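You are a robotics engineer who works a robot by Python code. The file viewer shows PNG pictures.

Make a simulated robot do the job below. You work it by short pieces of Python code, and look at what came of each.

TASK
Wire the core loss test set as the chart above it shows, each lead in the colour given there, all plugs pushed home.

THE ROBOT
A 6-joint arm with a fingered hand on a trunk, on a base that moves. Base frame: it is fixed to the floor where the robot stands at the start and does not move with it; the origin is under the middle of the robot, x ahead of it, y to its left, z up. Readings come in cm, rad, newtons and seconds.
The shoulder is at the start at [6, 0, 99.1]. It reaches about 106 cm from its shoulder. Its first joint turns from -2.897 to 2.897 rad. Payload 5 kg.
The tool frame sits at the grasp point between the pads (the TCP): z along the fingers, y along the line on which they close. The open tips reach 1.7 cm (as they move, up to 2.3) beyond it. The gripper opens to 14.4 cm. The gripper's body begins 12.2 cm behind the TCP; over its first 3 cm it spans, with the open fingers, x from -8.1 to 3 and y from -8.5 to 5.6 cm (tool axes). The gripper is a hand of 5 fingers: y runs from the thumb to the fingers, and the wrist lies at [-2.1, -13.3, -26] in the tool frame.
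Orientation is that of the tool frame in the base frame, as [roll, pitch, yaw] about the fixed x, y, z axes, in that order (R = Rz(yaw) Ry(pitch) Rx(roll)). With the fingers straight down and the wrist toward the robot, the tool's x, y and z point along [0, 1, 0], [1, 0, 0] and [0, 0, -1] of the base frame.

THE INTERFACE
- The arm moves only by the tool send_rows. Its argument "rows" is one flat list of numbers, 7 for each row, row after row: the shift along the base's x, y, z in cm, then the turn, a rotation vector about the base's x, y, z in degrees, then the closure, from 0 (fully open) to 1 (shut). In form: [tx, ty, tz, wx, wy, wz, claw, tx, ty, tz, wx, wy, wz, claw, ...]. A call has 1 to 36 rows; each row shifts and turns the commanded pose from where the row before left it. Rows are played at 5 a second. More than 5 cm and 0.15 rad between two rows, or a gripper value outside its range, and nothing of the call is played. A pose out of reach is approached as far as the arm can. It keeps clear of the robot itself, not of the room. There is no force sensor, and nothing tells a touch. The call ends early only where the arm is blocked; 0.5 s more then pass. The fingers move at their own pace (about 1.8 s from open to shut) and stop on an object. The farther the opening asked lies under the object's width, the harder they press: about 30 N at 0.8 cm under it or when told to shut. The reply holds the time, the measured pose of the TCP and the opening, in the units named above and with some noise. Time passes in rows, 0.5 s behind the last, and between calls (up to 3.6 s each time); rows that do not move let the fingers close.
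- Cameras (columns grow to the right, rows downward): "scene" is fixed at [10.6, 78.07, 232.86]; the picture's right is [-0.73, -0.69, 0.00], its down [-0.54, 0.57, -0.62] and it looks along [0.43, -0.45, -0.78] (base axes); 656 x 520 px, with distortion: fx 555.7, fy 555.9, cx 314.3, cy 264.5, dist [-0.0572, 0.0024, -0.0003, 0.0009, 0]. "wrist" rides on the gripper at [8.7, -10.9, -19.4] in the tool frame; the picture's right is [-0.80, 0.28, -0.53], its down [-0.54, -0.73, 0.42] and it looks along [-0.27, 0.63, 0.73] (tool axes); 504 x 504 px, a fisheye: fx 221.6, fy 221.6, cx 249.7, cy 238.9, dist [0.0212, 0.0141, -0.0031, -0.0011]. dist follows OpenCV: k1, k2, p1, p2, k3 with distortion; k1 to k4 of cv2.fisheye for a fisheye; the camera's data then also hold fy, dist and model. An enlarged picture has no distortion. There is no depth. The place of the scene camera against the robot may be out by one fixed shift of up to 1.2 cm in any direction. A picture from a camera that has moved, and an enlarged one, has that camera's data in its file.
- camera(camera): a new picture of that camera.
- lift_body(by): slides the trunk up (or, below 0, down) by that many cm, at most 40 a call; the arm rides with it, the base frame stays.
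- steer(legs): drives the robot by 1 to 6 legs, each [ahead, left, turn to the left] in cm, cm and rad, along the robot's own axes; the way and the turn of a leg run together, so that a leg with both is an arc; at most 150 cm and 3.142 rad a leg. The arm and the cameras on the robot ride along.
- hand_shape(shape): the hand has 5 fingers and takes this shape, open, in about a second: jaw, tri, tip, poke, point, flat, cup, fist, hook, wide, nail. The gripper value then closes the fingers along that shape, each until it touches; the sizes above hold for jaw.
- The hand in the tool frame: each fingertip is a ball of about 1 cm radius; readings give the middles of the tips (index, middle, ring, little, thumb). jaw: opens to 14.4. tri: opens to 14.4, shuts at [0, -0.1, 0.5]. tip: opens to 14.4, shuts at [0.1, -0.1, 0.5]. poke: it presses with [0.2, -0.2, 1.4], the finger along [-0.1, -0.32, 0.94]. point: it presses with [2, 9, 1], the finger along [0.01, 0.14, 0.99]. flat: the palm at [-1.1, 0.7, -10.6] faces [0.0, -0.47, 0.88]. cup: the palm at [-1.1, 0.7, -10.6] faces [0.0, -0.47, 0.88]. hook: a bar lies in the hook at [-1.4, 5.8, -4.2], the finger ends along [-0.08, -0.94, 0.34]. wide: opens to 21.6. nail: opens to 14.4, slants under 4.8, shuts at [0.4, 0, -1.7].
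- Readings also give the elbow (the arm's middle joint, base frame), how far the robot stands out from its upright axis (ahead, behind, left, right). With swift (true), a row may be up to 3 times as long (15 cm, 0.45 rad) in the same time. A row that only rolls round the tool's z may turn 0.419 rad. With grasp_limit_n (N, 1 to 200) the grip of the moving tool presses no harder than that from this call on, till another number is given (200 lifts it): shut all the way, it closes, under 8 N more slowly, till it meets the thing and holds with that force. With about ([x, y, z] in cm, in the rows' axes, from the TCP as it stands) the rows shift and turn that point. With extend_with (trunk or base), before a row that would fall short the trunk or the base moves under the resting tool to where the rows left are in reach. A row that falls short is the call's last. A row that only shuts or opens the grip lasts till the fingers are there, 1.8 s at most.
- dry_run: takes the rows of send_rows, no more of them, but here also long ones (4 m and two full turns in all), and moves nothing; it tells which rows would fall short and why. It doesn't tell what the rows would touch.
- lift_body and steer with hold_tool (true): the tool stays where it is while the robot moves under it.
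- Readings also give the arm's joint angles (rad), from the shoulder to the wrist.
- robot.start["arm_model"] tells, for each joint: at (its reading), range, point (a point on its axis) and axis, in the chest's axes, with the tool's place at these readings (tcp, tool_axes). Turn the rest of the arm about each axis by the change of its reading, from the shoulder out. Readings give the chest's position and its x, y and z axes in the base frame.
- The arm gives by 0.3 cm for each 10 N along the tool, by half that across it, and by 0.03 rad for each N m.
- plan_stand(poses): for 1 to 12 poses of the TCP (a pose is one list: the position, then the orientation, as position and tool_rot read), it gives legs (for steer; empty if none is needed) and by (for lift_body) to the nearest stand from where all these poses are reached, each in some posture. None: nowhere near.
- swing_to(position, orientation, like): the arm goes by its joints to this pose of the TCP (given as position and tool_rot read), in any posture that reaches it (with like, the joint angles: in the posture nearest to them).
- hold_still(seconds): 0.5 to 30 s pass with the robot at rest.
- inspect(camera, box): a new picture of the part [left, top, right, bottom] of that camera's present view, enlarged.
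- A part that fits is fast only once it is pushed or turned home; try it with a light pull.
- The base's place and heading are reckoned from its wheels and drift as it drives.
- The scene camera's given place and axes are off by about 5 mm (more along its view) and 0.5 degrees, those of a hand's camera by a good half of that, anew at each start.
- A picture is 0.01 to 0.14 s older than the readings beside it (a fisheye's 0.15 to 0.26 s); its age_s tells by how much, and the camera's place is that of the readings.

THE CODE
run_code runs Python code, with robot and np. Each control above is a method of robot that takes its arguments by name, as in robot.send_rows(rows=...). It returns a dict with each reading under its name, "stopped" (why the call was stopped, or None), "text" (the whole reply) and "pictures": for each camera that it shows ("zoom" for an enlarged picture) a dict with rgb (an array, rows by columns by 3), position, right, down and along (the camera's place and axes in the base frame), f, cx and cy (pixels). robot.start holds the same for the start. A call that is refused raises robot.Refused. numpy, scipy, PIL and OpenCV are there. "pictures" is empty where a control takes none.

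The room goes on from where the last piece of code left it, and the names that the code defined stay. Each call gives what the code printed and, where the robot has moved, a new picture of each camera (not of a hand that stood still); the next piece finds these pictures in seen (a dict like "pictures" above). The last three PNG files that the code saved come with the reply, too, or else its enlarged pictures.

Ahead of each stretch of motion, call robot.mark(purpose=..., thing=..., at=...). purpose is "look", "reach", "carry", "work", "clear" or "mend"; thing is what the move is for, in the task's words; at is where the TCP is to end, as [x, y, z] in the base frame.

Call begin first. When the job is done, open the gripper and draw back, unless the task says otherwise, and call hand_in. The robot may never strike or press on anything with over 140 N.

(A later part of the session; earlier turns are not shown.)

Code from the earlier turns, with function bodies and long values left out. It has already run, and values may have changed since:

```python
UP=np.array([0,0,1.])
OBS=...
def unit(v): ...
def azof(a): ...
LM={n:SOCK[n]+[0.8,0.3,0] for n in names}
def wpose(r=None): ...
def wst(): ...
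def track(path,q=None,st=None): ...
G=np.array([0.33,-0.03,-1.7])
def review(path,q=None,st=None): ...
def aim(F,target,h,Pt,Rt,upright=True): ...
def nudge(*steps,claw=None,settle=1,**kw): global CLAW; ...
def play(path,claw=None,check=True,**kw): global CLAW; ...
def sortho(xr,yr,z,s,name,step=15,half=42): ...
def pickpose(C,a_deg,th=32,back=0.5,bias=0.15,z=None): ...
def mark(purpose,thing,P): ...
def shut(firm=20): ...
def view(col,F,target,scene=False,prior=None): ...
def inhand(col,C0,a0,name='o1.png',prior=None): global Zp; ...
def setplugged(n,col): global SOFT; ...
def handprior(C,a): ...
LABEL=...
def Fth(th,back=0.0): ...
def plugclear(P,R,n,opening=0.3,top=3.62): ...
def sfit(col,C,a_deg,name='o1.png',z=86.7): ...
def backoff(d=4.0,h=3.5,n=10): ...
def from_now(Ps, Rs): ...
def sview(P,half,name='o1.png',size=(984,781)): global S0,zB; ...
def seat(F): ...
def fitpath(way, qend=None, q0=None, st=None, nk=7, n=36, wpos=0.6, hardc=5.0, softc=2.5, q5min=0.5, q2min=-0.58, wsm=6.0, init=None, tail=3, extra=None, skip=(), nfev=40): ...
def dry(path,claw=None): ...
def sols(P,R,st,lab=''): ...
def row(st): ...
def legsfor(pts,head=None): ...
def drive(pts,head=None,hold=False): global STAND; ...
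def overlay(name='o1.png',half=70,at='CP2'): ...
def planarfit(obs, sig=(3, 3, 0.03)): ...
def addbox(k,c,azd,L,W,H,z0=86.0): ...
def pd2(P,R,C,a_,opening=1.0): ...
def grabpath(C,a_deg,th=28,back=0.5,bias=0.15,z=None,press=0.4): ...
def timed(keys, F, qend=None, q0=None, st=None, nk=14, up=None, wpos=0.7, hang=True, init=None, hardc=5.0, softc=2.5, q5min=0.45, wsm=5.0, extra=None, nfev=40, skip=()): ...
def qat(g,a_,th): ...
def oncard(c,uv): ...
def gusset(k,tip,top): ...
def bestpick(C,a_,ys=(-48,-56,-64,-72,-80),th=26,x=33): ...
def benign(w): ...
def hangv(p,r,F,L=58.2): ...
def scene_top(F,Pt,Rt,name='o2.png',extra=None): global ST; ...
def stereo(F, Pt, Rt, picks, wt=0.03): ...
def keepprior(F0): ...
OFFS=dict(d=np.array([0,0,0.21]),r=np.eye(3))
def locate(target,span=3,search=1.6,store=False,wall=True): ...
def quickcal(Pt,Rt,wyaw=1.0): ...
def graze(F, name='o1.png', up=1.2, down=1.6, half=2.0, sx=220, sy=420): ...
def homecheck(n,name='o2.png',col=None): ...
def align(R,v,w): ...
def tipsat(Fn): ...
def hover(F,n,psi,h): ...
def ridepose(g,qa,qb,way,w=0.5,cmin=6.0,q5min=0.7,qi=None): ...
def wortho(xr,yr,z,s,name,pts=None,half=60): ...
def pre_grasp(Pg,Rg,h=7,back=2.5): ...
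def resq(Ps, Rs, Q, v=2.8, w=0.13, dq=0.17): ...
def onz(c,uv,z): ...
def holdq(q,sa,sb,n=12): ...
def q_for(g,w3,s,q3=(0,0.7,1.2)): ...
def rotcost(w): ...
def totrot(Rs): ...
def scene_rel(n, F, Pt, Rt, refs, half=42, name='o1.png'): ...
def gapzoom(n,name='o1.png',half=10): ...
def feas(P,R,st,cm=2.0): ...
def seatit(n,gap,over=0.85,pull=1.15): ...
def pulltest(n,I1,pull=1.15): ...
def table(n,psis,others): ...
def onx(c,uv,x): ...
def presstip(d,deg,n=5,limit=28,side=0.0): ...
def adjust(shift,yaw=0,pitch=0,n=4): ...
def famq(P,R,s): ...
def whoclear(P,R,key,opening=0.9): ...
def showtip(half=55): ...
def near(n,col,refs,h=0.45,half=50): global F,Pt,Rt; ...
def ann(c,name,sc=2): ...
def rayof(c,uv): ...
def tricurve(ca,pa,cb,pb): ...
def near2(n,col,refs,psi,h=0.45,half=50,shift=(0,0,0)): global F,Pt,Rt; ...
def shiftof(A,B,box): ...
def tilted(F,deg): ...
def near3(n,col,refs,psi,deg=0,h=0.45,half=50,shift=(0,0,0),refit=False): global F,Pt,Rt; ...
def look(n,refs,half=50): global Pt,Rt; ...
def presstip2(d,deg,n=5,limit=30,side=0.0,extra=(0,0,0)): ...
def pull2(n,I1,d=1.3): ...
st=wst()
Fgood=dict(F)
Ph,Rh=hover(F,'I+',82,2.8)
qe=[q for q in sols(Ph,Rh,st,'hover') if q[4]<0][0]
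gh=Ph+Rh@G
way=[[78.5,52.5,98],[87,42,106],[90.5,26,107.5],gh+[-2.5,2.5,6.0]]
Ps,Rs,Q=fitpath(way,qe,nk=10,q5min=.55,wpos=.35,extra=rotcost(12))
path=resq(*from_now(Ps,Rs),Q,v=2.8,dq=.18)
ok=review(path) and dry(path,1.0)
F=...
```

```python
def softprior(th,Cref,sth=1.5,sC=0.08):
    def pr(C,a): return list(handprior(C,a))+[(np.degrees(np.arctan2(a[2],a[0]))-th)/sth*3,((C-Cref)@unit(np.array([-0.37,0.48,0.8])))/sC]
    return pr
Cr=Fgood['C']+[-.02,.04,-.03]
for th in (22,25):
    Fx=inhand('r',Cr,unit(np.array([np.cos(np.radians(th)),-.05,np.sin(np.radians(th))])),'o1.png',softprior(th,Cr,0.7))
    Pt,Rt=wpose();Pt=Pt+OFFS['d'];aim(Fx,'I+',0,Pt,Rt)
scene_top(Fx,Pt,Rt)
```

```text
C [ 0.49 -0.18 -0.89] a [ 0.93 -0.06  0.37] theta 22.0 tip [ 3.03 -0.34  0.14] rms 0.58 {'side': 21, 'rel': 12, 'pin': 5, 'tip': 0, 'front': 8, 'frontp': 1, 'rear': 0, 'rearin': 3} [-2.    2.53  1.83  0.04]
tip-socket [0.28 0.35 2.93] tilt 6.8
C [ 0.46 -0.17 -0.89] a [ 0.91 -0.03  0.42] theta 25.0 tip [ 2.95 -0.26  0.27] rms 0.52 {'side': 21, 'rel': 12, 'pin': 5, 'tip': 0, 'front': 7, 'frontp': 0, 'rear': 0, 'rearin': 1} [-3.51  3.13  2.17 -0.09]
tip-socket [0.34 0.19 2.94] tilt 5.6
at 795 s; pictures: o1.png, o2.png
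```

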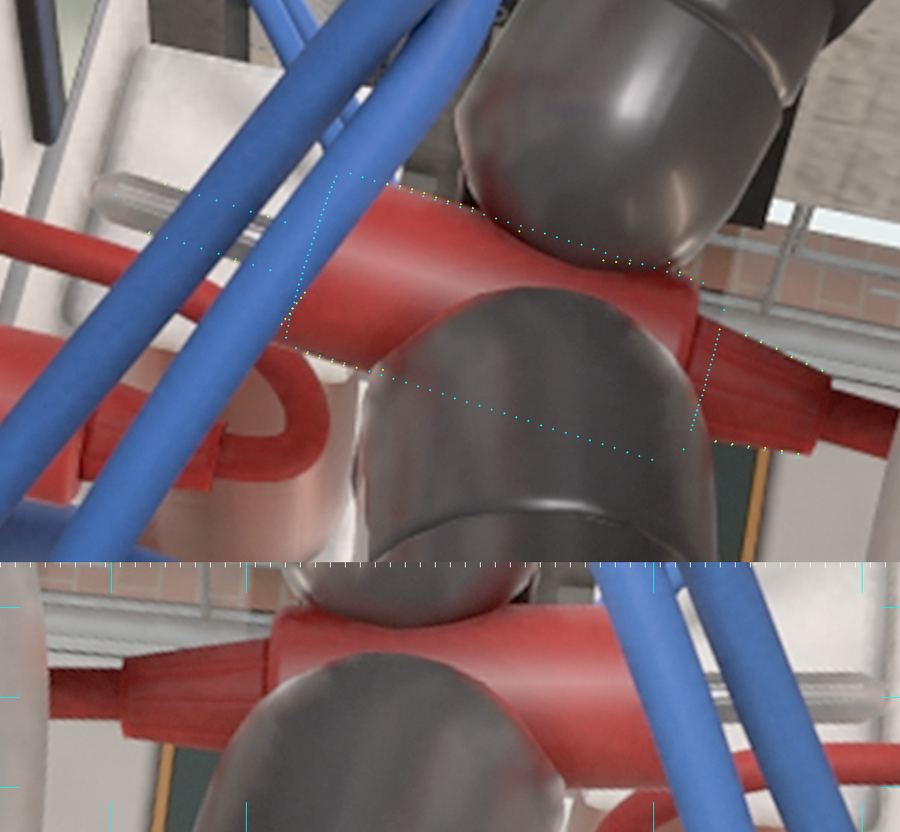

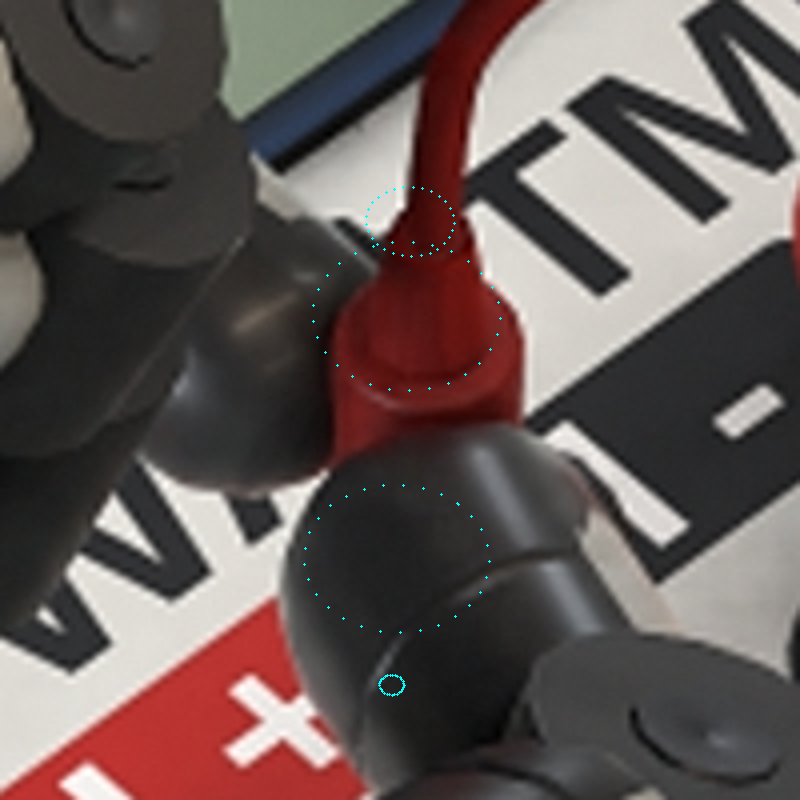

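```python
F=dict(Fx);F['a']=unit(np.array([0.912,-0.04,0.41]));F['C']=np.array([0.615,-0.175,-0.82]);F['tip']=F['C']+2.746*F['a']
for psi in (78,82,86):
    P,R=hover(F,'I+',psi,-1.35);print('I+',psi,{n:np.round(plugclear(P,R,n),2) for n in ('RS2','RS1','RP2')},whoclear(P,R,'boxes',.3)[:2])
Fn=near3('I+','r',['CP2'],81,0.5,0.5)
```

```text
I+ 78 {'RS2': array([ 1.89, 13.  ]), 'RS1': array([ 1., 11.]), 'RP2': array([ 1.11, 12.  ])} [(6, 0.92), (0, 0.94)]
I+ 82 {'RS2': array([ 1.79, 13.  ]), 'RS1': array([ 0.85, 22.  ]), 'RP2': array([ 1.56, 12.  ])} [(6, 0.92), (0, 0.94)]
I+ 86 {'RS2': array([ 1.71, 13.  ]), 'RS1': array([ 0.66, 22.  ]), 'RP2': array([ 1.76, 22.  ])} [(6, 0.92), (0, 0.94)]
t 796.6 stop None pos [98.21, 14.25, 95.62] rot [3.046, 1.14, 1.391] w 0.33 tips [0.47, 0.99, -1.62] [0.29, -1.54, -1.82] q [ 0.16  0.9   1.49  1.51 -1.01 -1.75] st [ 19.99  44.18 116.1    0.06]
  err [-0.12  0.09  0.12] [-2.  0. -1.] rows 7
C [ 0.59 -0.22 -0.85] a [ 0.91 -0.08  0.41] theta 24.1 tip [ 3.09 -0.44  0.27] rms 0.19 {'side': 18, 'rel': 5, 'pin': 16, 'tip': 1, 'front': 17, 'frontp': 11, 'rear': 0, 'rearin': 0} [3.66 6.11 2.23 0.02]
tip-socket [-0.12  0.08  0.61] tilt 0.4
CP2 [0.08 0.07] 72 0.05
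px/cm 151 right [-0.72 -0.69  0.  ]
picture right = world [-0.95 -0.31 -0.  ]
at 797 s; pictures: scene, wrist, o1.png, o2.png
```

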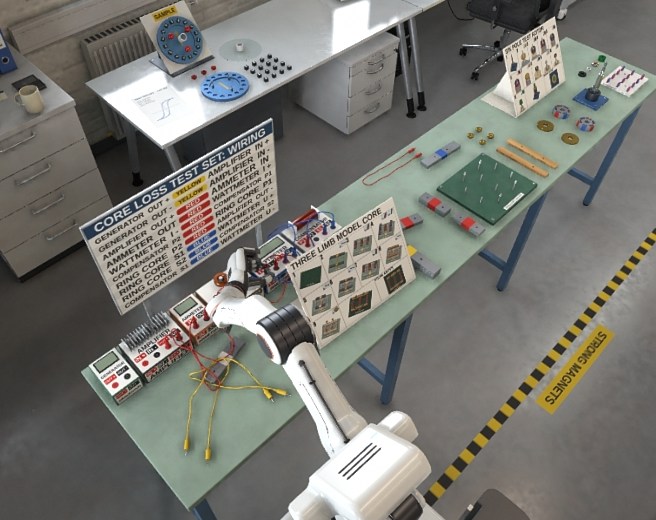

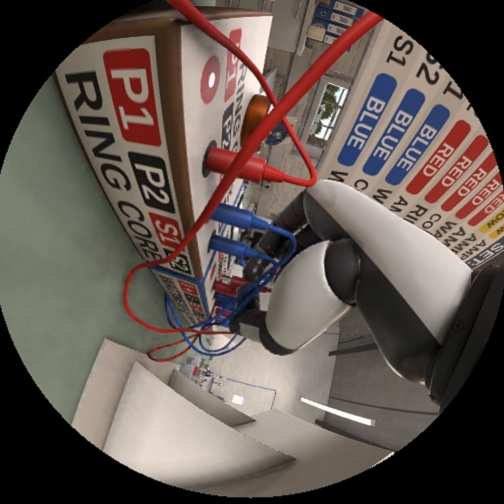

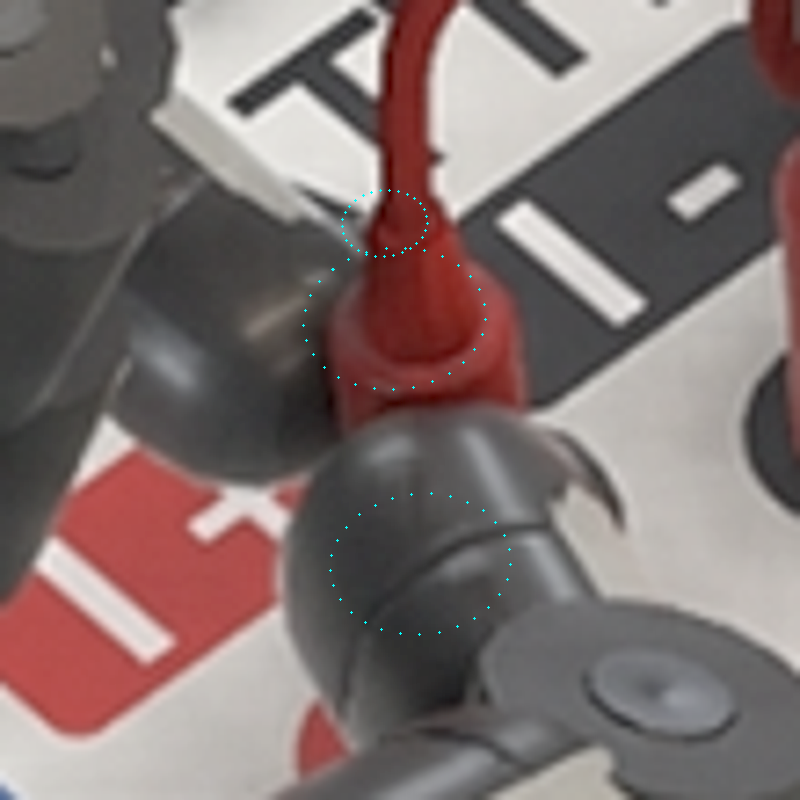

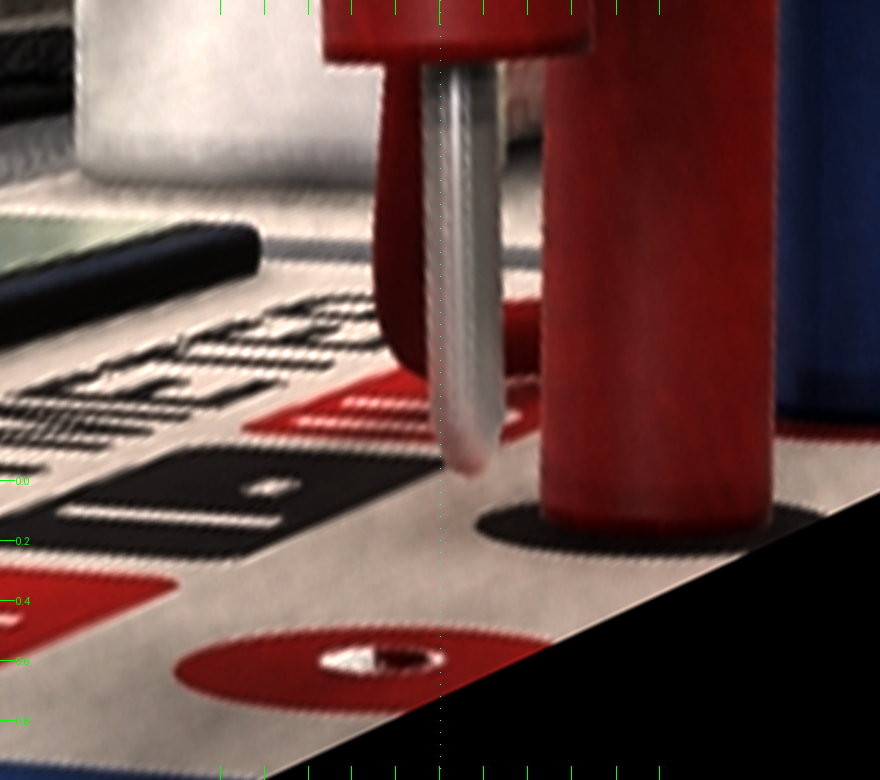

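```python
F=Fn
def fixtip(shift,lean=(0,0),n=2,settle=2):
    # shift the pin tip; lean = degrees by which the pin's direction is turned toward +x, +y
    P,R=wpose();w=np.radians([lean[1],-lean[0],0]);v=np.array(shift,float)-np.cross(w,R@F['tip']);nudge(*[np.r_[v/n,np.degrees(w)/n]]*n,claw=1.0,settle=settle)
mark('work','red plug into '+LABEL['I+'],wpose()[0]-UP*2.0)
fixtip([0.365,0.10,-0.35],(1.9,0.6));look('I+',['CP2'])
```

```text
t 797.5 stop None pos [98.39, 14.23, 95.17] rot [2.98, 1.121, 1.33] w 0.33 tips [0.47, 0.99, -1.62] [0.29, -1.54, -1.82] q [ 0.17  0.9   1.5   1.49 -1.01 -1.69] st [ 19.99  44.18 116.1    0.06]
tip-socket [0.01 0.12 0.2 ] tilt 1.4
CP2 [0.09 0.07] 72 0.05
px/cm 150 right [-0.72 -0.69  0.  ]
picture right = world [-0.95 -0.31 -0.  ]
at 798 s; pictures: scene, wrist, o1.png, o2.png
```

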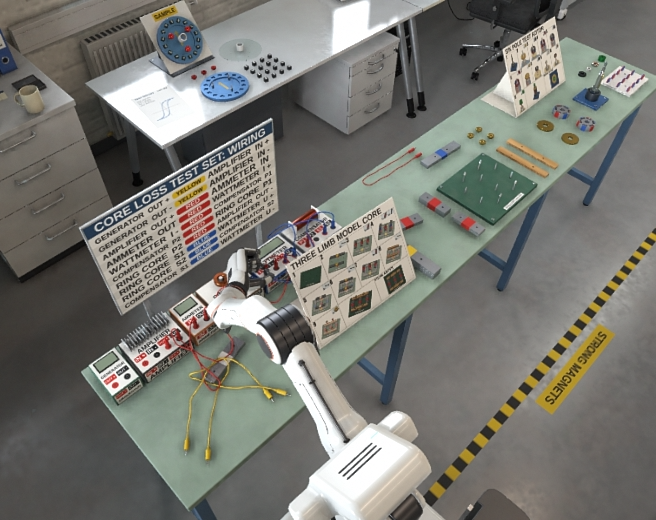

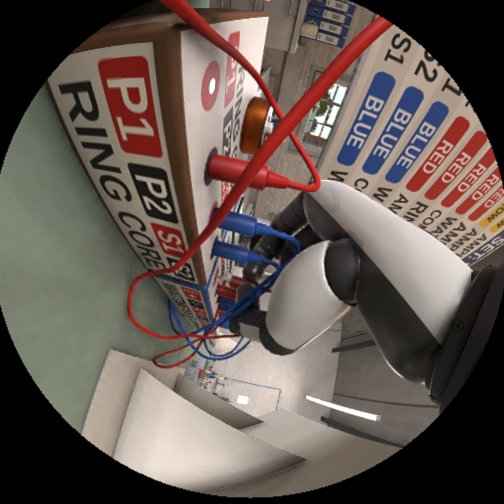

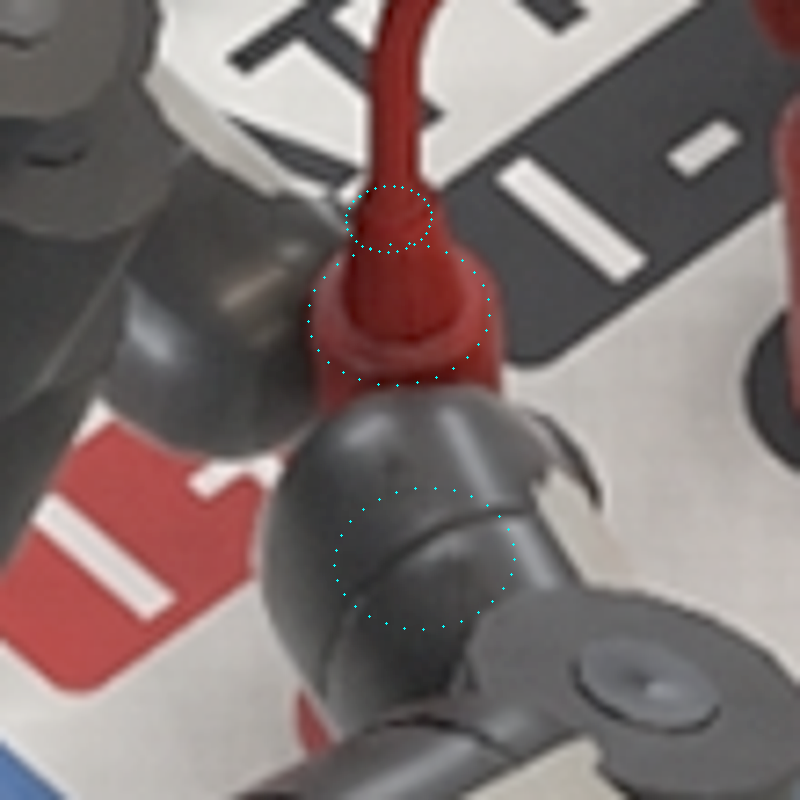

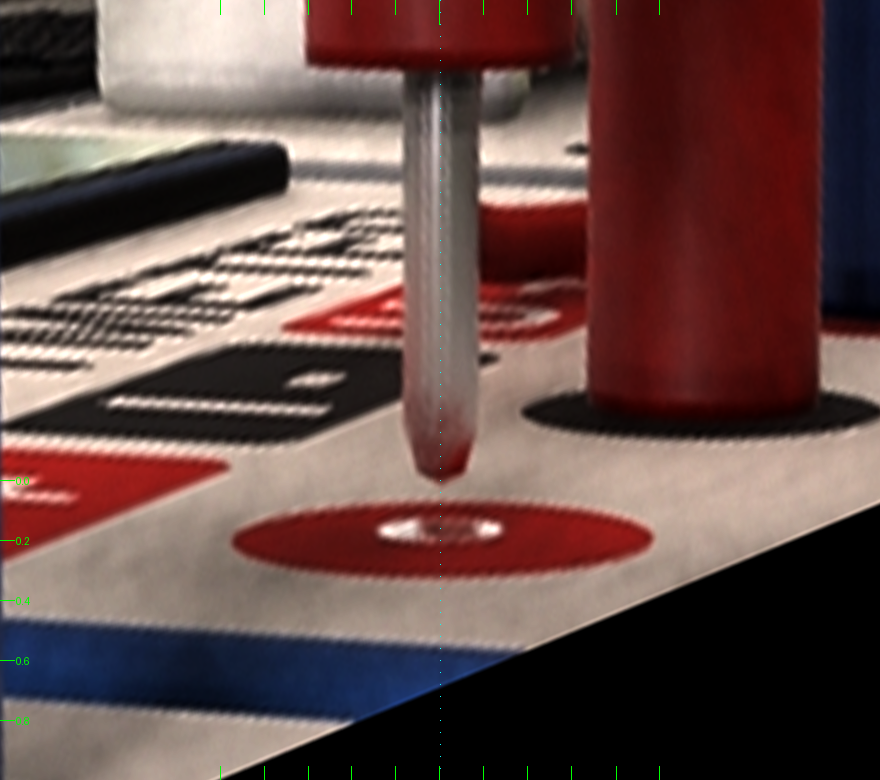

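```python
nudge([0,0,-.2],[0,0,-.26],[0,0,-.27],[0,0,-.27],claw=1.0,settle=2)
graze(F,'o1.png',up=2.2,down=0.3,sy=300);homecheck('I+','o2.png')
```

```text
t 799.2 stop None pos [98.47, 14.28, 94.27] rot [2.979, 1.121, 1.332] w 0.21 tips [0.47, 0.99, -1.62] [0.18, -1.5, -1.76] q [ 0.16  0.92  1.49  1.48 -1.01 -1.68] st [ 19.97  44.19 116.1    0.06]
picture right = world [-0.95 -0.31 -0.01]
at 799 s; pictures: scene, wrist, o1.png, o2.png
```

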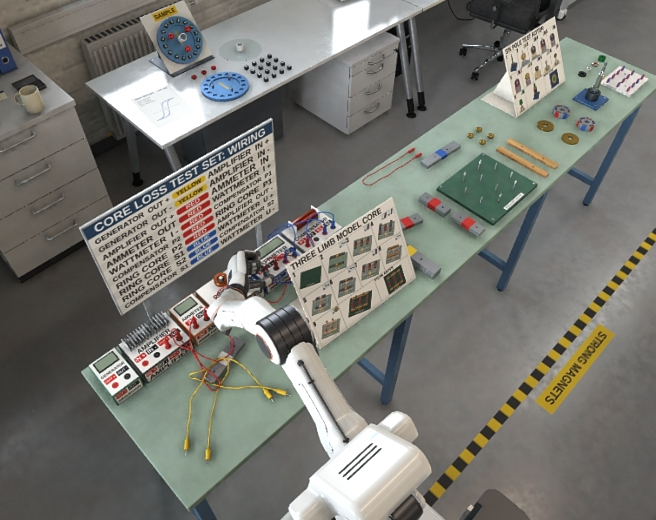

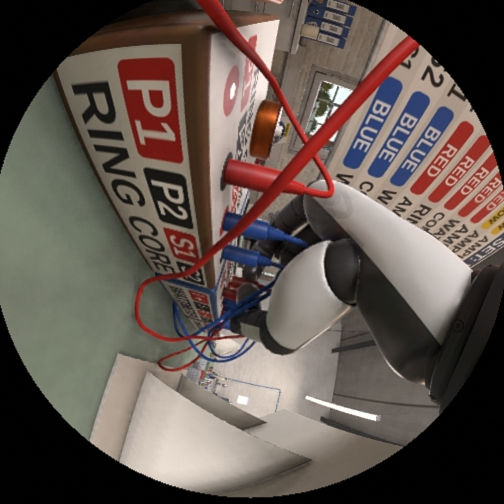

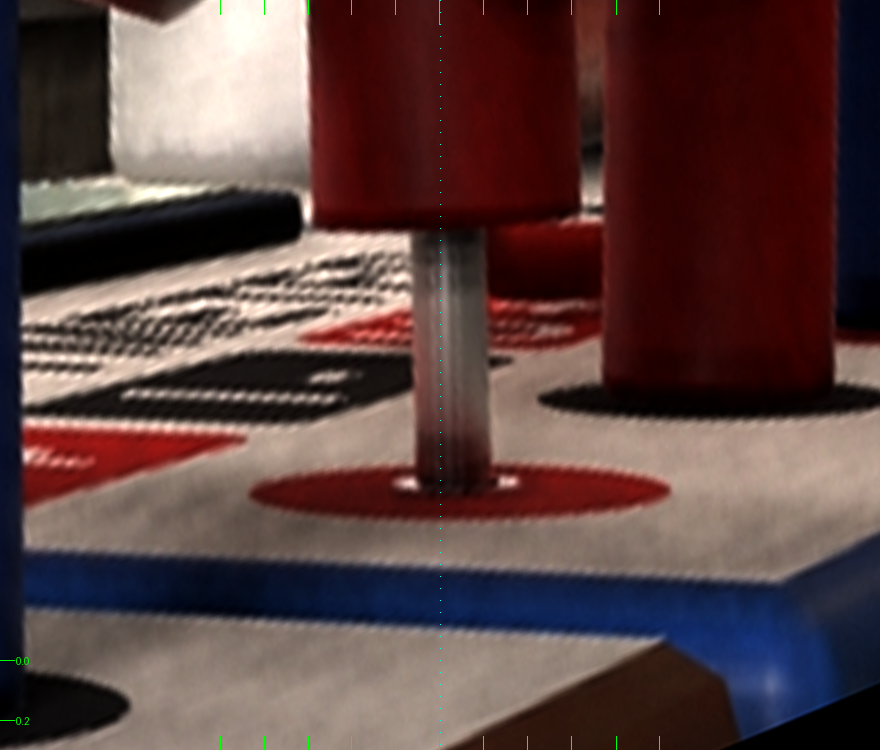

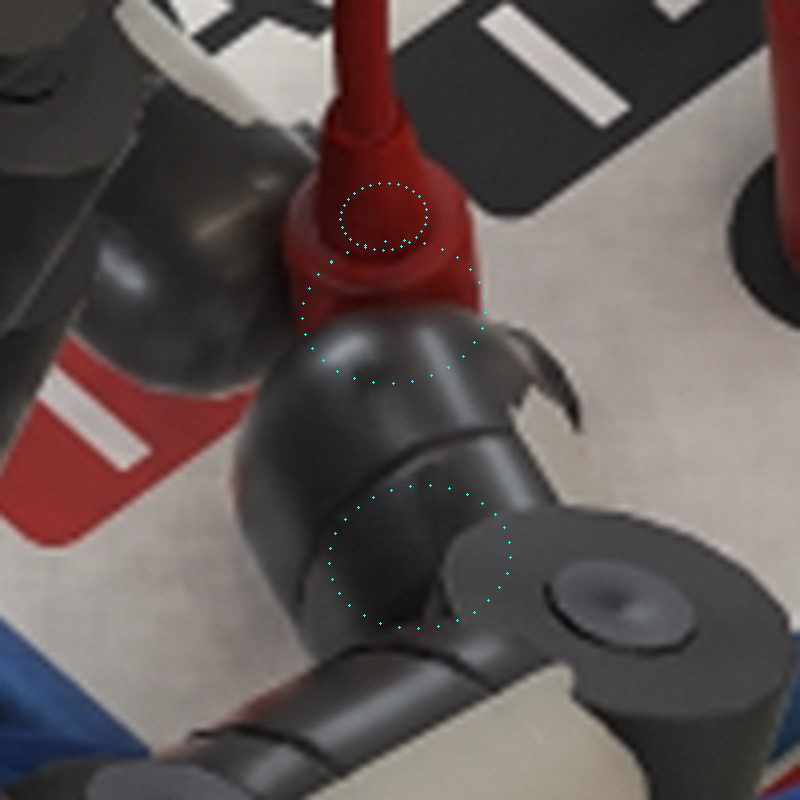

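```python
presstip2(0.87+0.95,2,side=-0.14,extra=(-0.06,0,0))
I1=homecheck('I+','o2.png');graze(F,'o1.png',up=2.6,down=0.0,sy=300)
```

```text
t 800.7 stop None pos [98.35, 14.28, 93.25] rot [2.972, 1.087, 1.328] w 0.0 tips [0.59, 1.05, -1.45] [0.17, -1.36, -1.74] q [ 0.17  0.93  1.49  1.46 -0.99 -1.66] st [ 19.69  44.15 116.21   0.06]
picture right = world [-0.95 -0.32 -0.03]
at 801 s; pictures: scene, wrist, o2.png, o1.png
```

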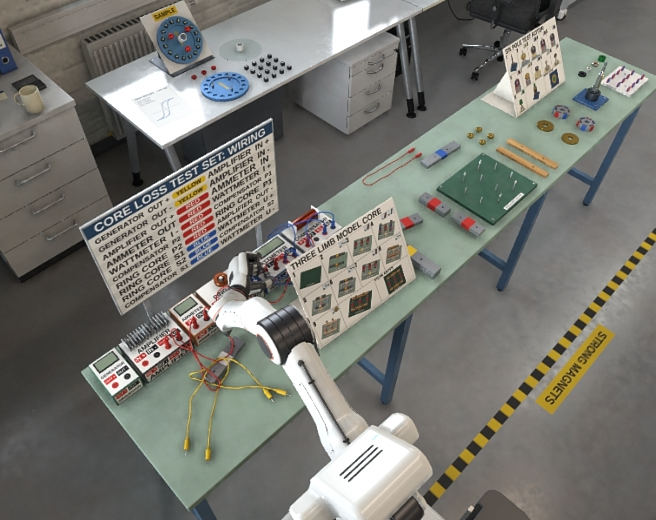

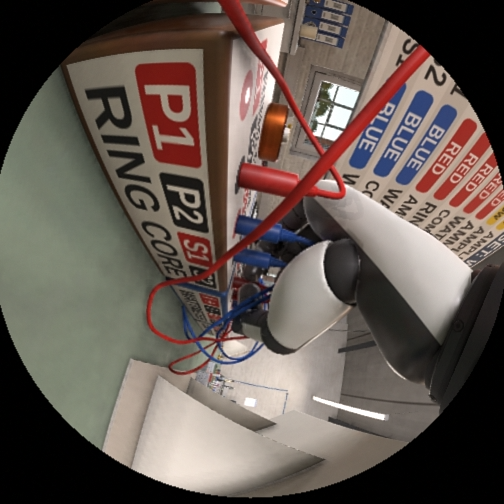

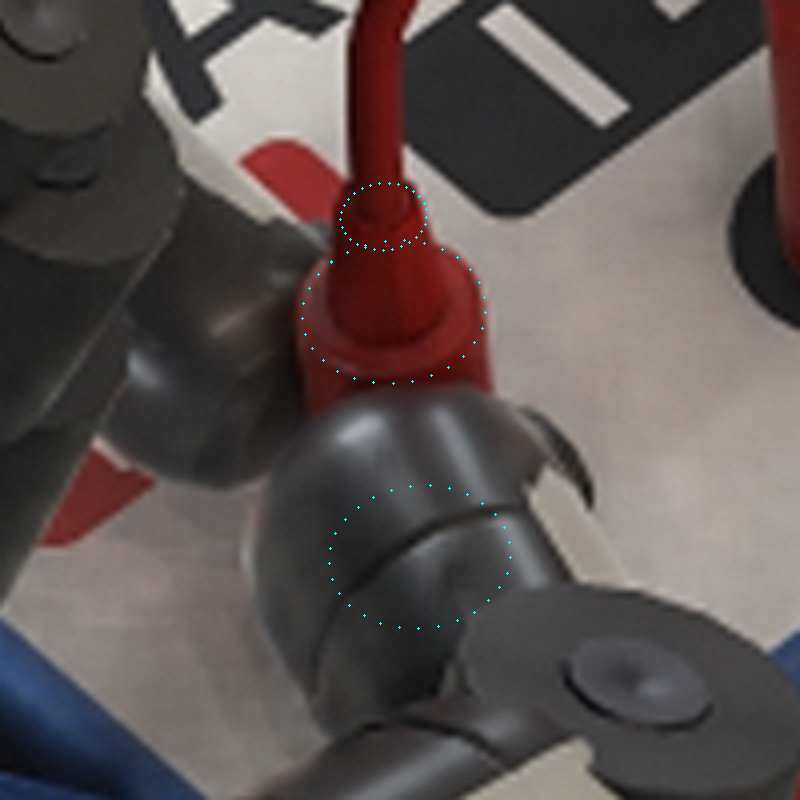

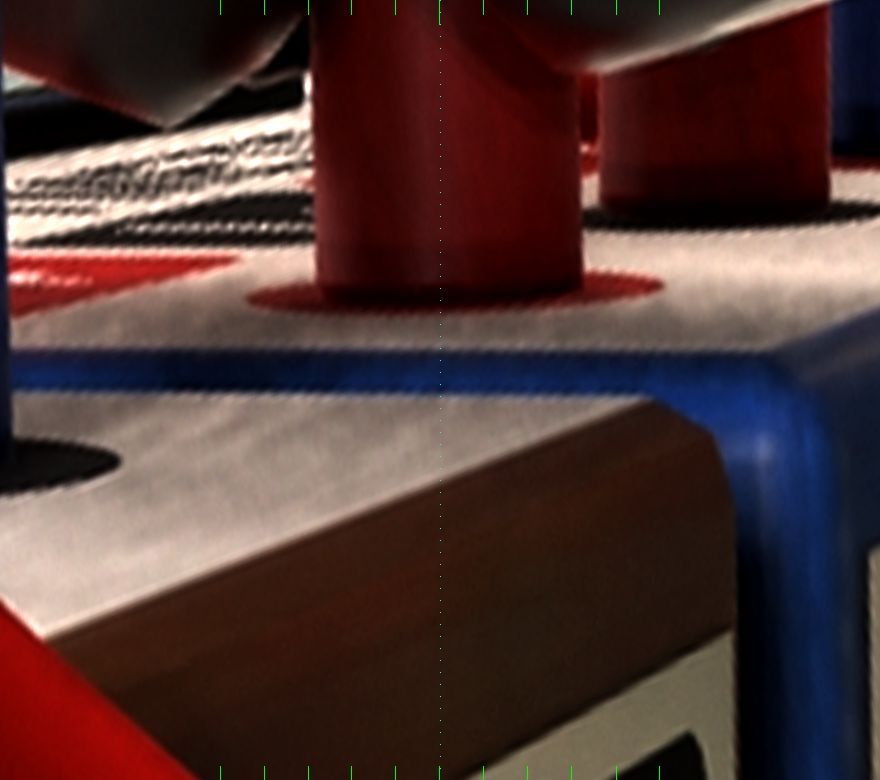

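```python
pull2('I+',I1,1.4)
sortho((58,100),(24,74),86.3,20,'o3.png')
```

```text
t 801.8 stop None pos [98.32, 14.32, 93.48] rot [2.993, 1.09, 1.345] w 0.01 tips [0.59, 1.05, -1.45] [0.2, -1.42, -1.73] q [ 0.17  0.92  1.5   1.47 -0.98 -1.67] st [ 20.01  44.09 116.01   0.06]
rose 0.23
picture right = world [-0.95 -0.31 -0.02]
at 802 s; pictures: scene, wrist, o2.png, o1.png, o3.png
```

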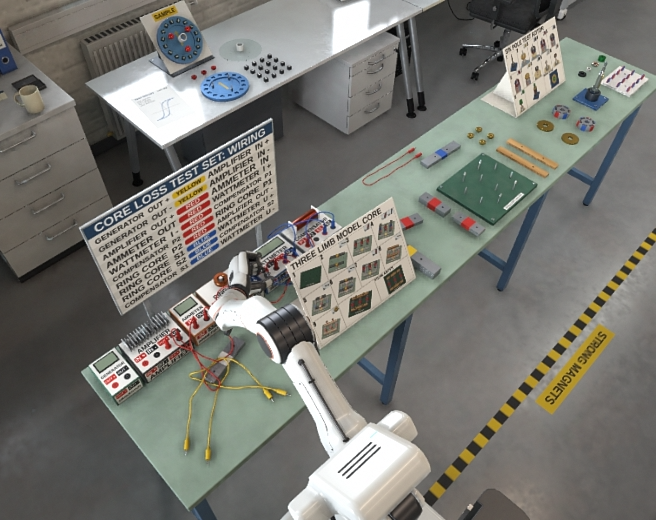

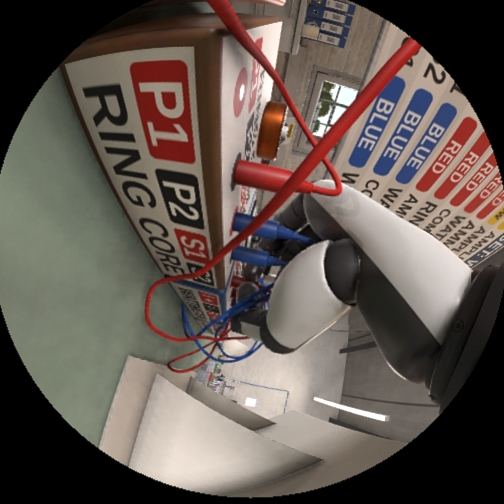

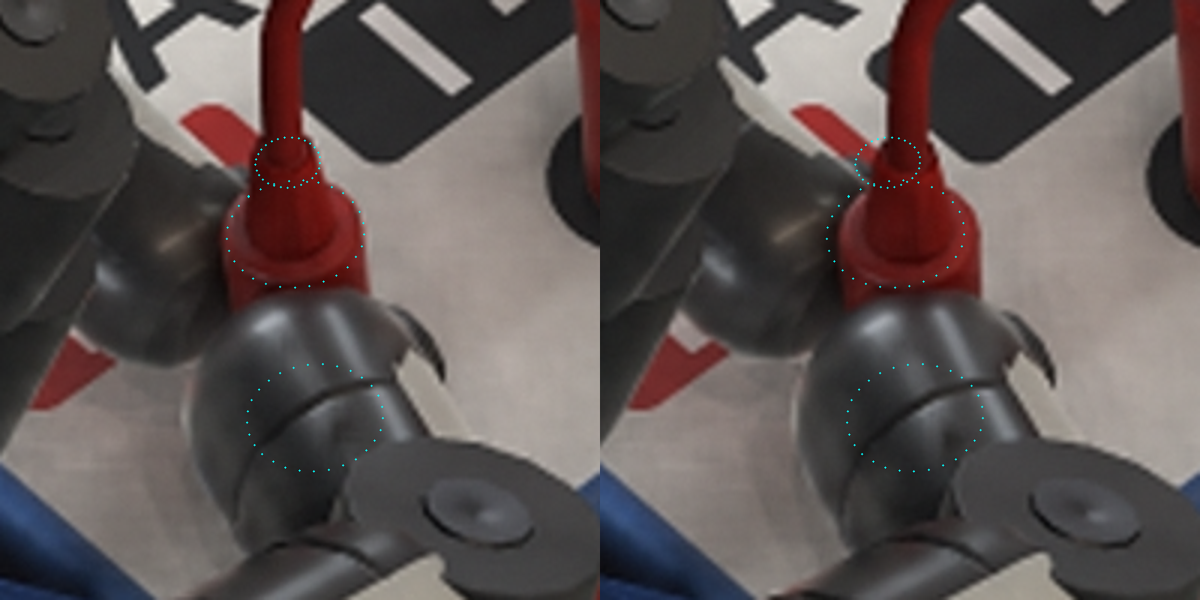

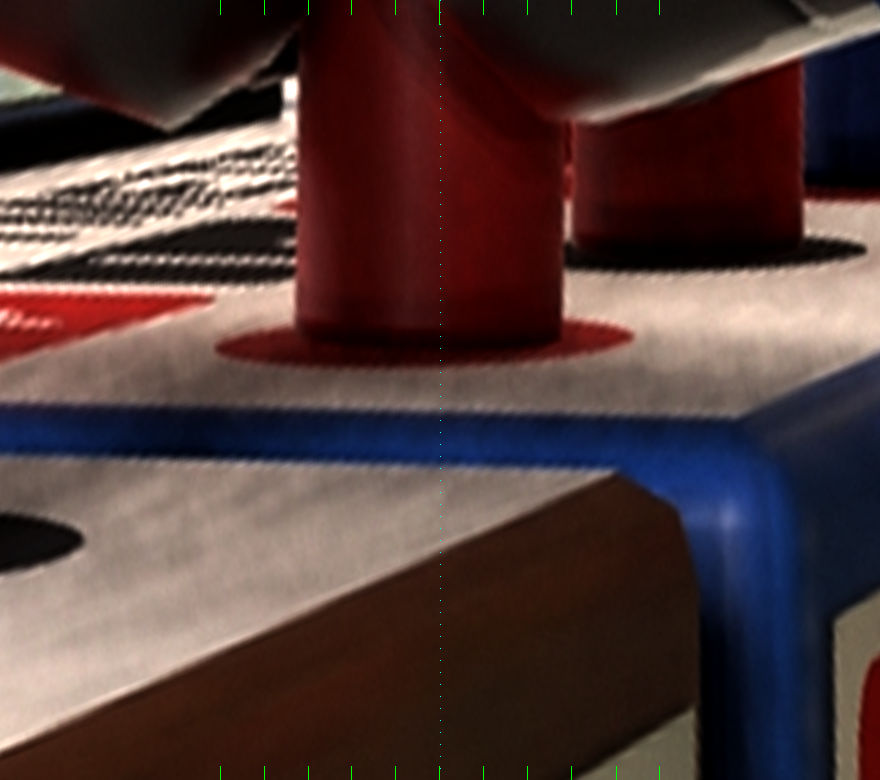

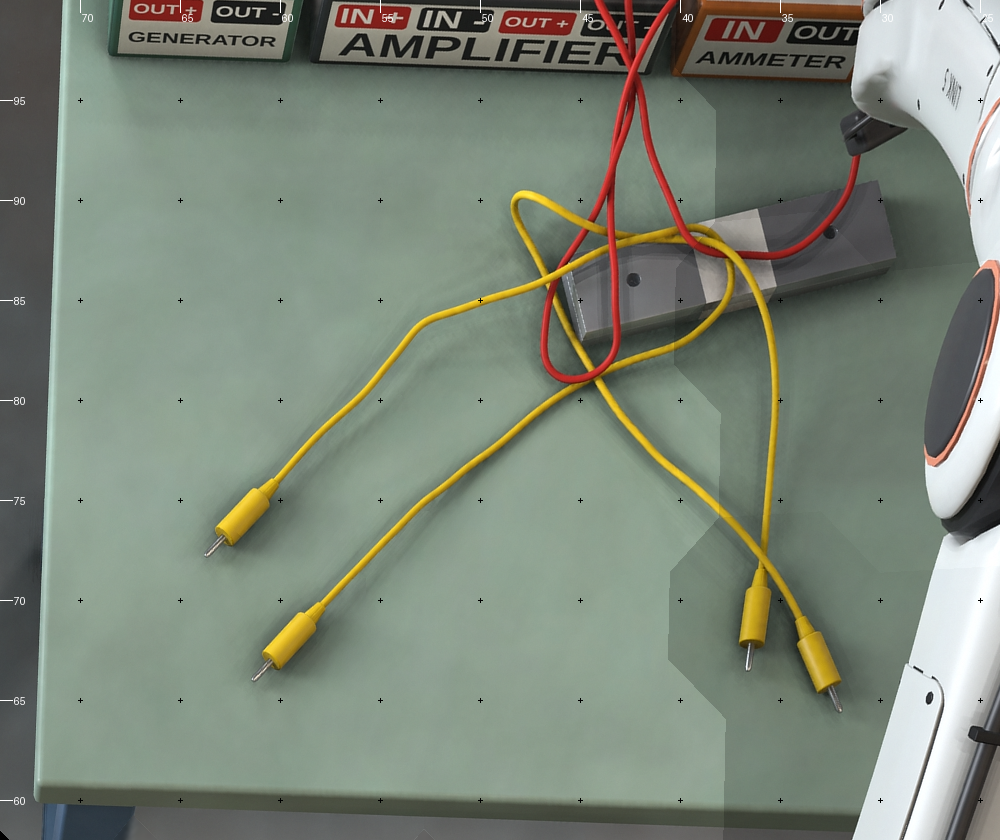

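```python
setplugged('I+','r')
sview(np.array([87,40,88.5]),27,'o1.png')
sview(np.array([85,45.5,87.5]),27,'o2.png')
sview(np.array([70,35.5,86.5]),27,'o3.png')
```

```text
at 802 s; pictures: o1.png, o2.png, o3.png
```

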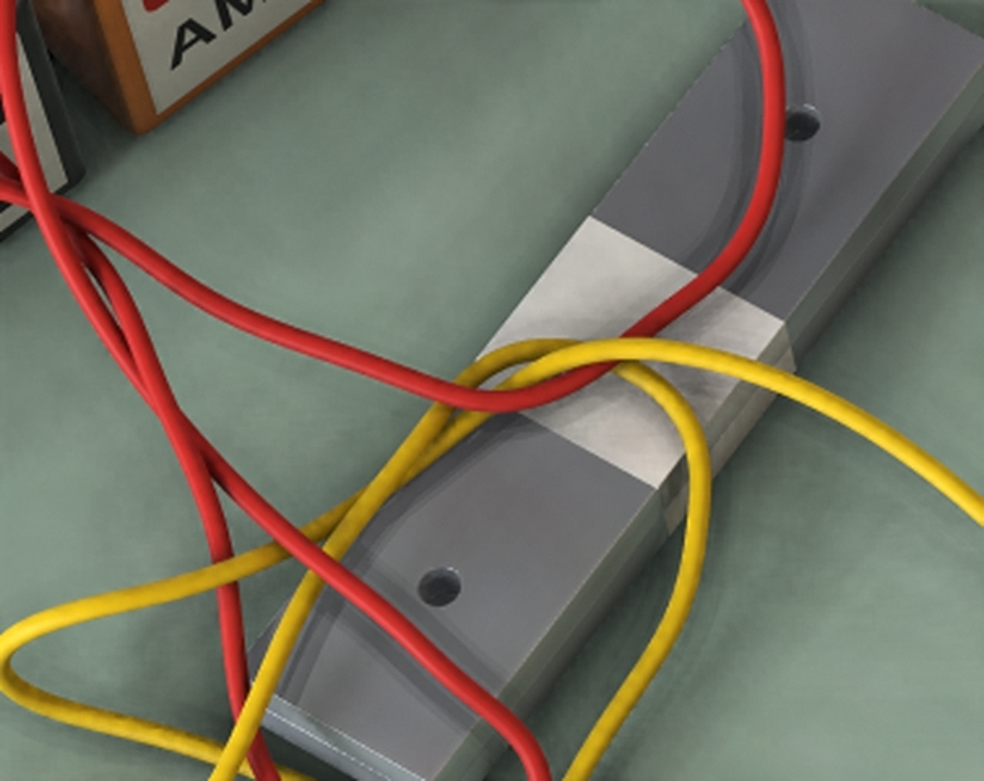

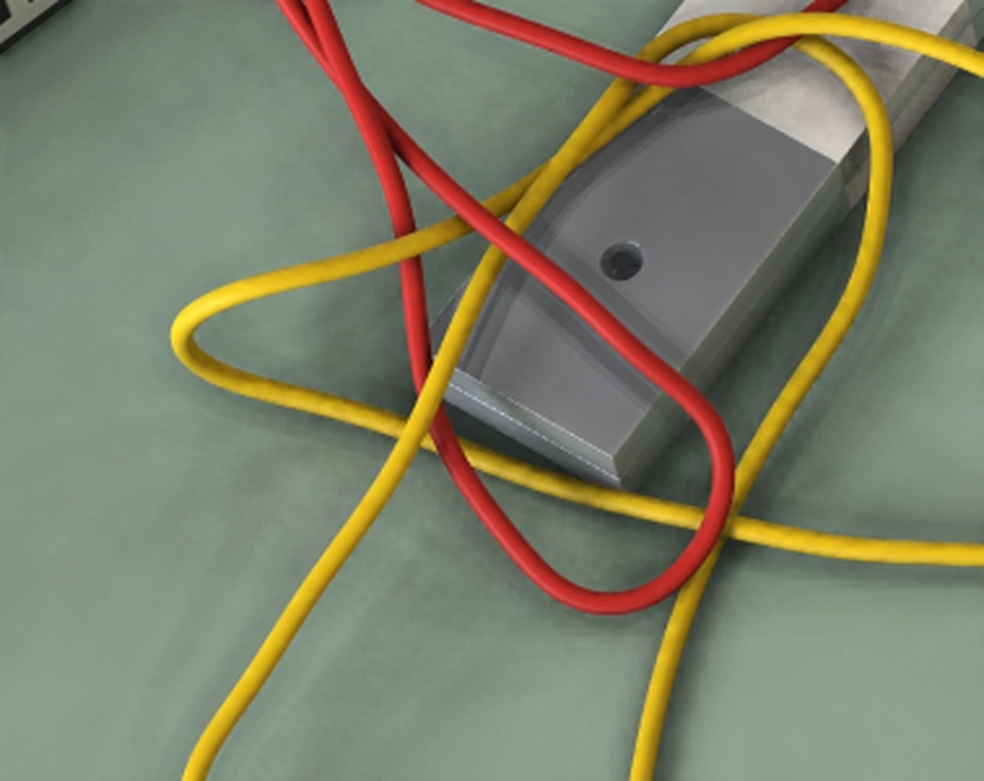

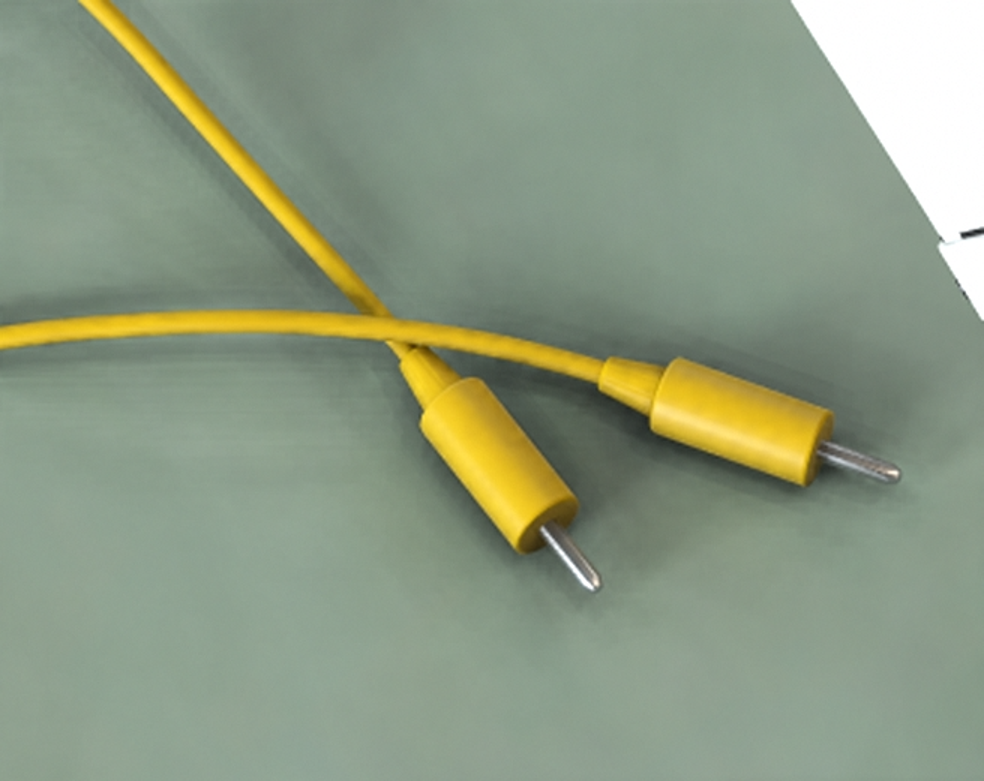

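```python
st=wst();Fx=Fth(24,.15)
nb={'AI-':['AO+'],'AI+':['AI-'],'G-':['AI+'],'G+':['G-']}
for n in nb:
    print(n,LM[n])
    for psi in (80,90,100,115,130,140,150,160):
        P,R=hover(Fx,n,psi,-1.35);print('  ',psi,famq(P,R,st),{m:round(float(plugclear(P,R,m)[0]),1) for m in nb[n]},'box',whoclear(P,R,'boxes',.3)[0],'sink',whoclear(P,R,'sink',2.2)[0])
print(OBS['sink'])
sview(LM['AI+']+[2,2,2],50,'o1.png')
```

```text
AI- [99.12 51.89 92.03]
   80 [([2.31, -1.62, -1.83], 0.55, 6.9)] {'AO+': 3.4} box (0, 0.84) sink (2, -0.81)
   90 [([2.1, -1.42, -1.81], 0.76, 7.5)] {'AO+': 3.5} box (0, 0.84) sink (3, -0.76)
   100 [([1.86, -1.25, -1.76], 1.0, 7.7)] {'AO+': 3.2} box (0, 0.84) sink (3, -0.28)
   115 [([1.45, -1.06, -1.62], 0.85, 7.6)] {'AO+': 2.8} box (0, 0.84) sink (1, 1.12)
   130 [([0.96, -0.95, -1.41], 0.67, 8.0)] {'AO+': 2.3} box (0, 0.84) sink (1, 2.31)
   140 [([0.61, -0.91, -1.24], 0.59, 9.8)] {'AO+': 1.9} box (0, 0.84) sink (1, 3.22)
   150 [([0.25, -0.91, -1.07], 0.55, 10.7)] {'AO+': 1.3} box (0, 0.84) sink (1, 4.18)
   160 [([-0.1, -0.94, -0.9], 0.55, 10.8)] {'AO+': 0.6} box (0, 0.84) sink (0, 4.91)
AI+ [99.26 55.88 92.03]
   80 [([2.38, -1.7, -1.86], 0.48, 8.2)] {'AI-': 3.4} box (0, 0.84) sink (1, -0.49)
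   90 [([2.17, -1.48, -1.84], 0.69, 8.9)] {'AI-': 3.5} box (0, 0.84) sink (1, 0.34)
   100 [([1.94, -1.3, -1.79], 0.92, 9.0)] {'AI-': 3.2} box (0, 0.84) sink (1, 1.29)
   115 [([1.54, -1.08, -1.67], 0.93, 7.7)] {'AI-': 2.8} box (0, 0.84) sink (1, 2.73)
   130 [([1.07, -0.95, -1.47], 0.73, 7.6)] {'AI-': 2.3} box (0, 0.84) sink (0, 3.65)
   140 [([0.72, -0.91, -1.31], 0.64, 8.0)] {'AI-': 1.9} box (0, 0.84) sink (0, 4.28)
   150 [([0.35, -0.9, -1.13], 0.59, 9.7)] {'AI-': 1.3} box (0, 0.84) sink (0, 4.9)
   160 [([-0.0, -0.91, -0.95], 0.57, 9.7)] {'AI-': 0.6} box (0, 0.84) sink (0, 5.5)
G- [99.47 61.96 92.03]
   80 [] {'AI+': 5.3} box (0, 0.83) sink (0, 5.15)
   90 [([2.28, -1.58, -1.9], 0.58, 8.8)] {'AI+': 5.5} box (0, 0.83) sink (0, 5.76)
   100 [([2.06, -1.37, -1.86], 0.8, 8.8)] {'AI+': 5.2} box (0, 0.83) sink (0, 6.39)
   115 [([1.68, -1.13, -1.76], 1.06, 8.8)] {'AI+': 4.7} box (0, 0.83) sink (0, 7.31)
   130 [([1.23, -0.96, -1.57], 0.83, 7.7)] {'AI+': 3.8} box (0, 0.83) sink (0, 8.18)
   140 [([0.88, -0.89, -1.41], 0.73, 7.6)] {'AI+': 2.9} box (0, 0.83) sink (6, 8.46)
   150 [([0.51, -0.87, -1.23], 0.65, 7.7)] {'AI+': 2.1} box (0, 0.83) sink (6, 7.9)
   160 [([0.15, -0.87, -1.04], 0.62, 8.8)] {'AI+': 1.2} box (0, 0.83) sink (6, 7.3)
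G+ [99.62 65.95 92.03]
   80 [] {'G-': 3.4} box (0, 0.83) sink (0, 8.93)
   90 [([2.36, -1.67, -1.96], 0.51, 8.8)] {'G-': 3.5} box (0, 0.83) sink (0, 9.55)
   100 [([2.14, -1.43, -1.91], 0.73, 8.8)] {'G-': 3.2} box (0, 0.83) sink (0, 10.17)
   115 [([1.77, -1.16, -1.81], 1.09, 8.8)] {'G-': 2.8} box (0, 0.83) sink (0, 11.07)
   130 [([1.33, -0.97, -1.65], 0.92, 8.8)] {'G-': 2.3} box (0, 0.83) sink (6, 10.95)
   140 [([0.99, -0.89, -1.49], 0.8, 7.7)] {'G-': 1.9} box (0, 0.83) sink (6, 10.34)
   150 [([0.62, -0.85, -1.3], 0.71, 7.6)] {'G-': 1.3} box (0, 0.83) sink (8, 9.65)
   160 [([0.24, -0.84, -1.1], 0.67, 7.7)] {'G-': 0.6} box (0, 0.83) sink (8, 8.5)
(array([105.44,  56.54,  90.98]), array([[-0.03, -1.  , -0.  ],
       [ 1.  , -0.03,  0.  ],
       [-0.  , -0.  ,  1.  ]]), array([14.2,  3.5,  3.4]))
at 802 s; pictures: o1.png
```

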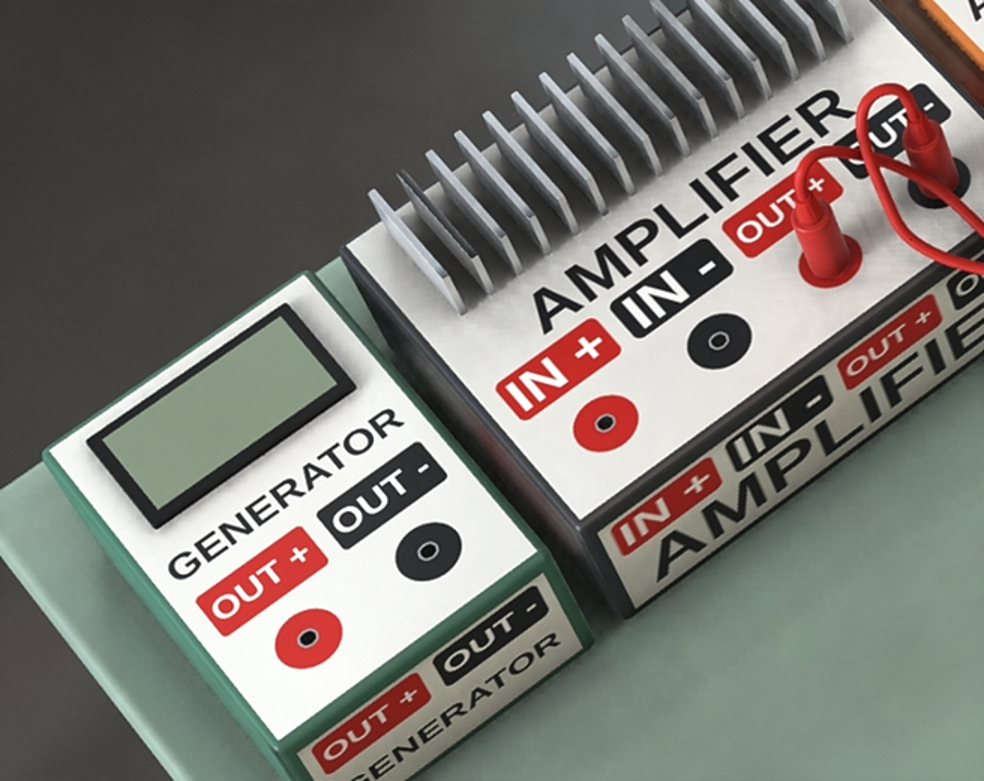

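```python
Fy=sfit('y',(74.15,61.72),131,'o1.png',z=86.6);Cg=np.array([*Fy['C'][:2],86.5]);ag=azof(Fy['a'])
Pg,Rg=pickpose(Cg,ag-2,28,0.6,0.1);Pp=pre_grasp(Pg,Rg,7,1.5)
qs=sols(Pp,Rg,st,'pre');qe=[q for q in qs if q[4]<0 and q[2]>0.4][0];print(famq(Pg,Rg,st))
pre=backoff(1.5,6.5)
Q1,ok=track(list(zip(*pre)),None,st);q1=Q1[-1];print(ok,q1)
g1=pre[0][-1]+pre[1][-1]@G;ge=Pp+Rg@G;print(g1,ge)
way=[g1+[-2.5,4,4.5],[88,33,108],[79,52,102]]
Ps,Rs,Q=fitpath(way,qe,q0=q1,nk=9,q5min=.55,wpos=.3,extra=rotcost(12))
PP=list(pre[0])+Ps[1:];RR=list(pre[1])+Rs[1:]
path=resq(*from_now(PP,RR),Q,v=3.2,dq=.19);print(len(path));ok=review(path) and dry(path,0.845)
print(np.round([p+r@G for p,r in path[::3]],1))
```

```text
y [74.01 61.9  86.6 ] az 136.7 [68] [0.59]
pre [([0.04, 0.5, 2.0, -1.73, -1.02, 1.88], ('endframe', 9.7)), ([0.04, 0.5, 2.0, 0.87, 1.02, -1.81], ('endframe', 9.7))]
[([-1.61, -0.94, 1.67], 0.56, 2.7)]
True [ 0.14  0.8   1.53  1.57 -0.97 -1.8 ]
[ 98.06  11.92 100.36] [75.4  60.31 94.47]
cost 30.2 pos err 0.3
28
ok True 28 / 28 qend [ 0.04  0.5   2.   -1.73 -1.02  1.88] min|q5| 0.54 maxstep [0.02 0.1  0.12 0.17 0.09 0.17] lim 0.20 {'chart': 5.1, 'card': 7.4, 'boxes': 1.5, 'bench': 6.6, 'bar': 4.5, 'toroid': 2.9, 'pMI': 7.0, 'pRS2': 1.0, 'pI-': 3.4, 'pMO': 6.1, 'pRS1': -0.5, 'pU+': 7.3, 'pRP2': 0.2, 'pI+': -0.2}
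[[ 97.9  10.7  94.5]
 [ 97.6  12.7 101.5]
 [ 94.8  17.5 105.7]
 [ 91.7  24.3 107.6]
 [ 88.6  31.5 107.9]
 [ 85.4  38.8 107. ]
 [ 82.1  45.7 105. ]
 [ 78.9  52.3 101.5]
 [ 76.5  57.9  96.9]
 [ 75.4  60.3  94.5]]
at 802 s; pictures: scene, wrist, o1.png
```

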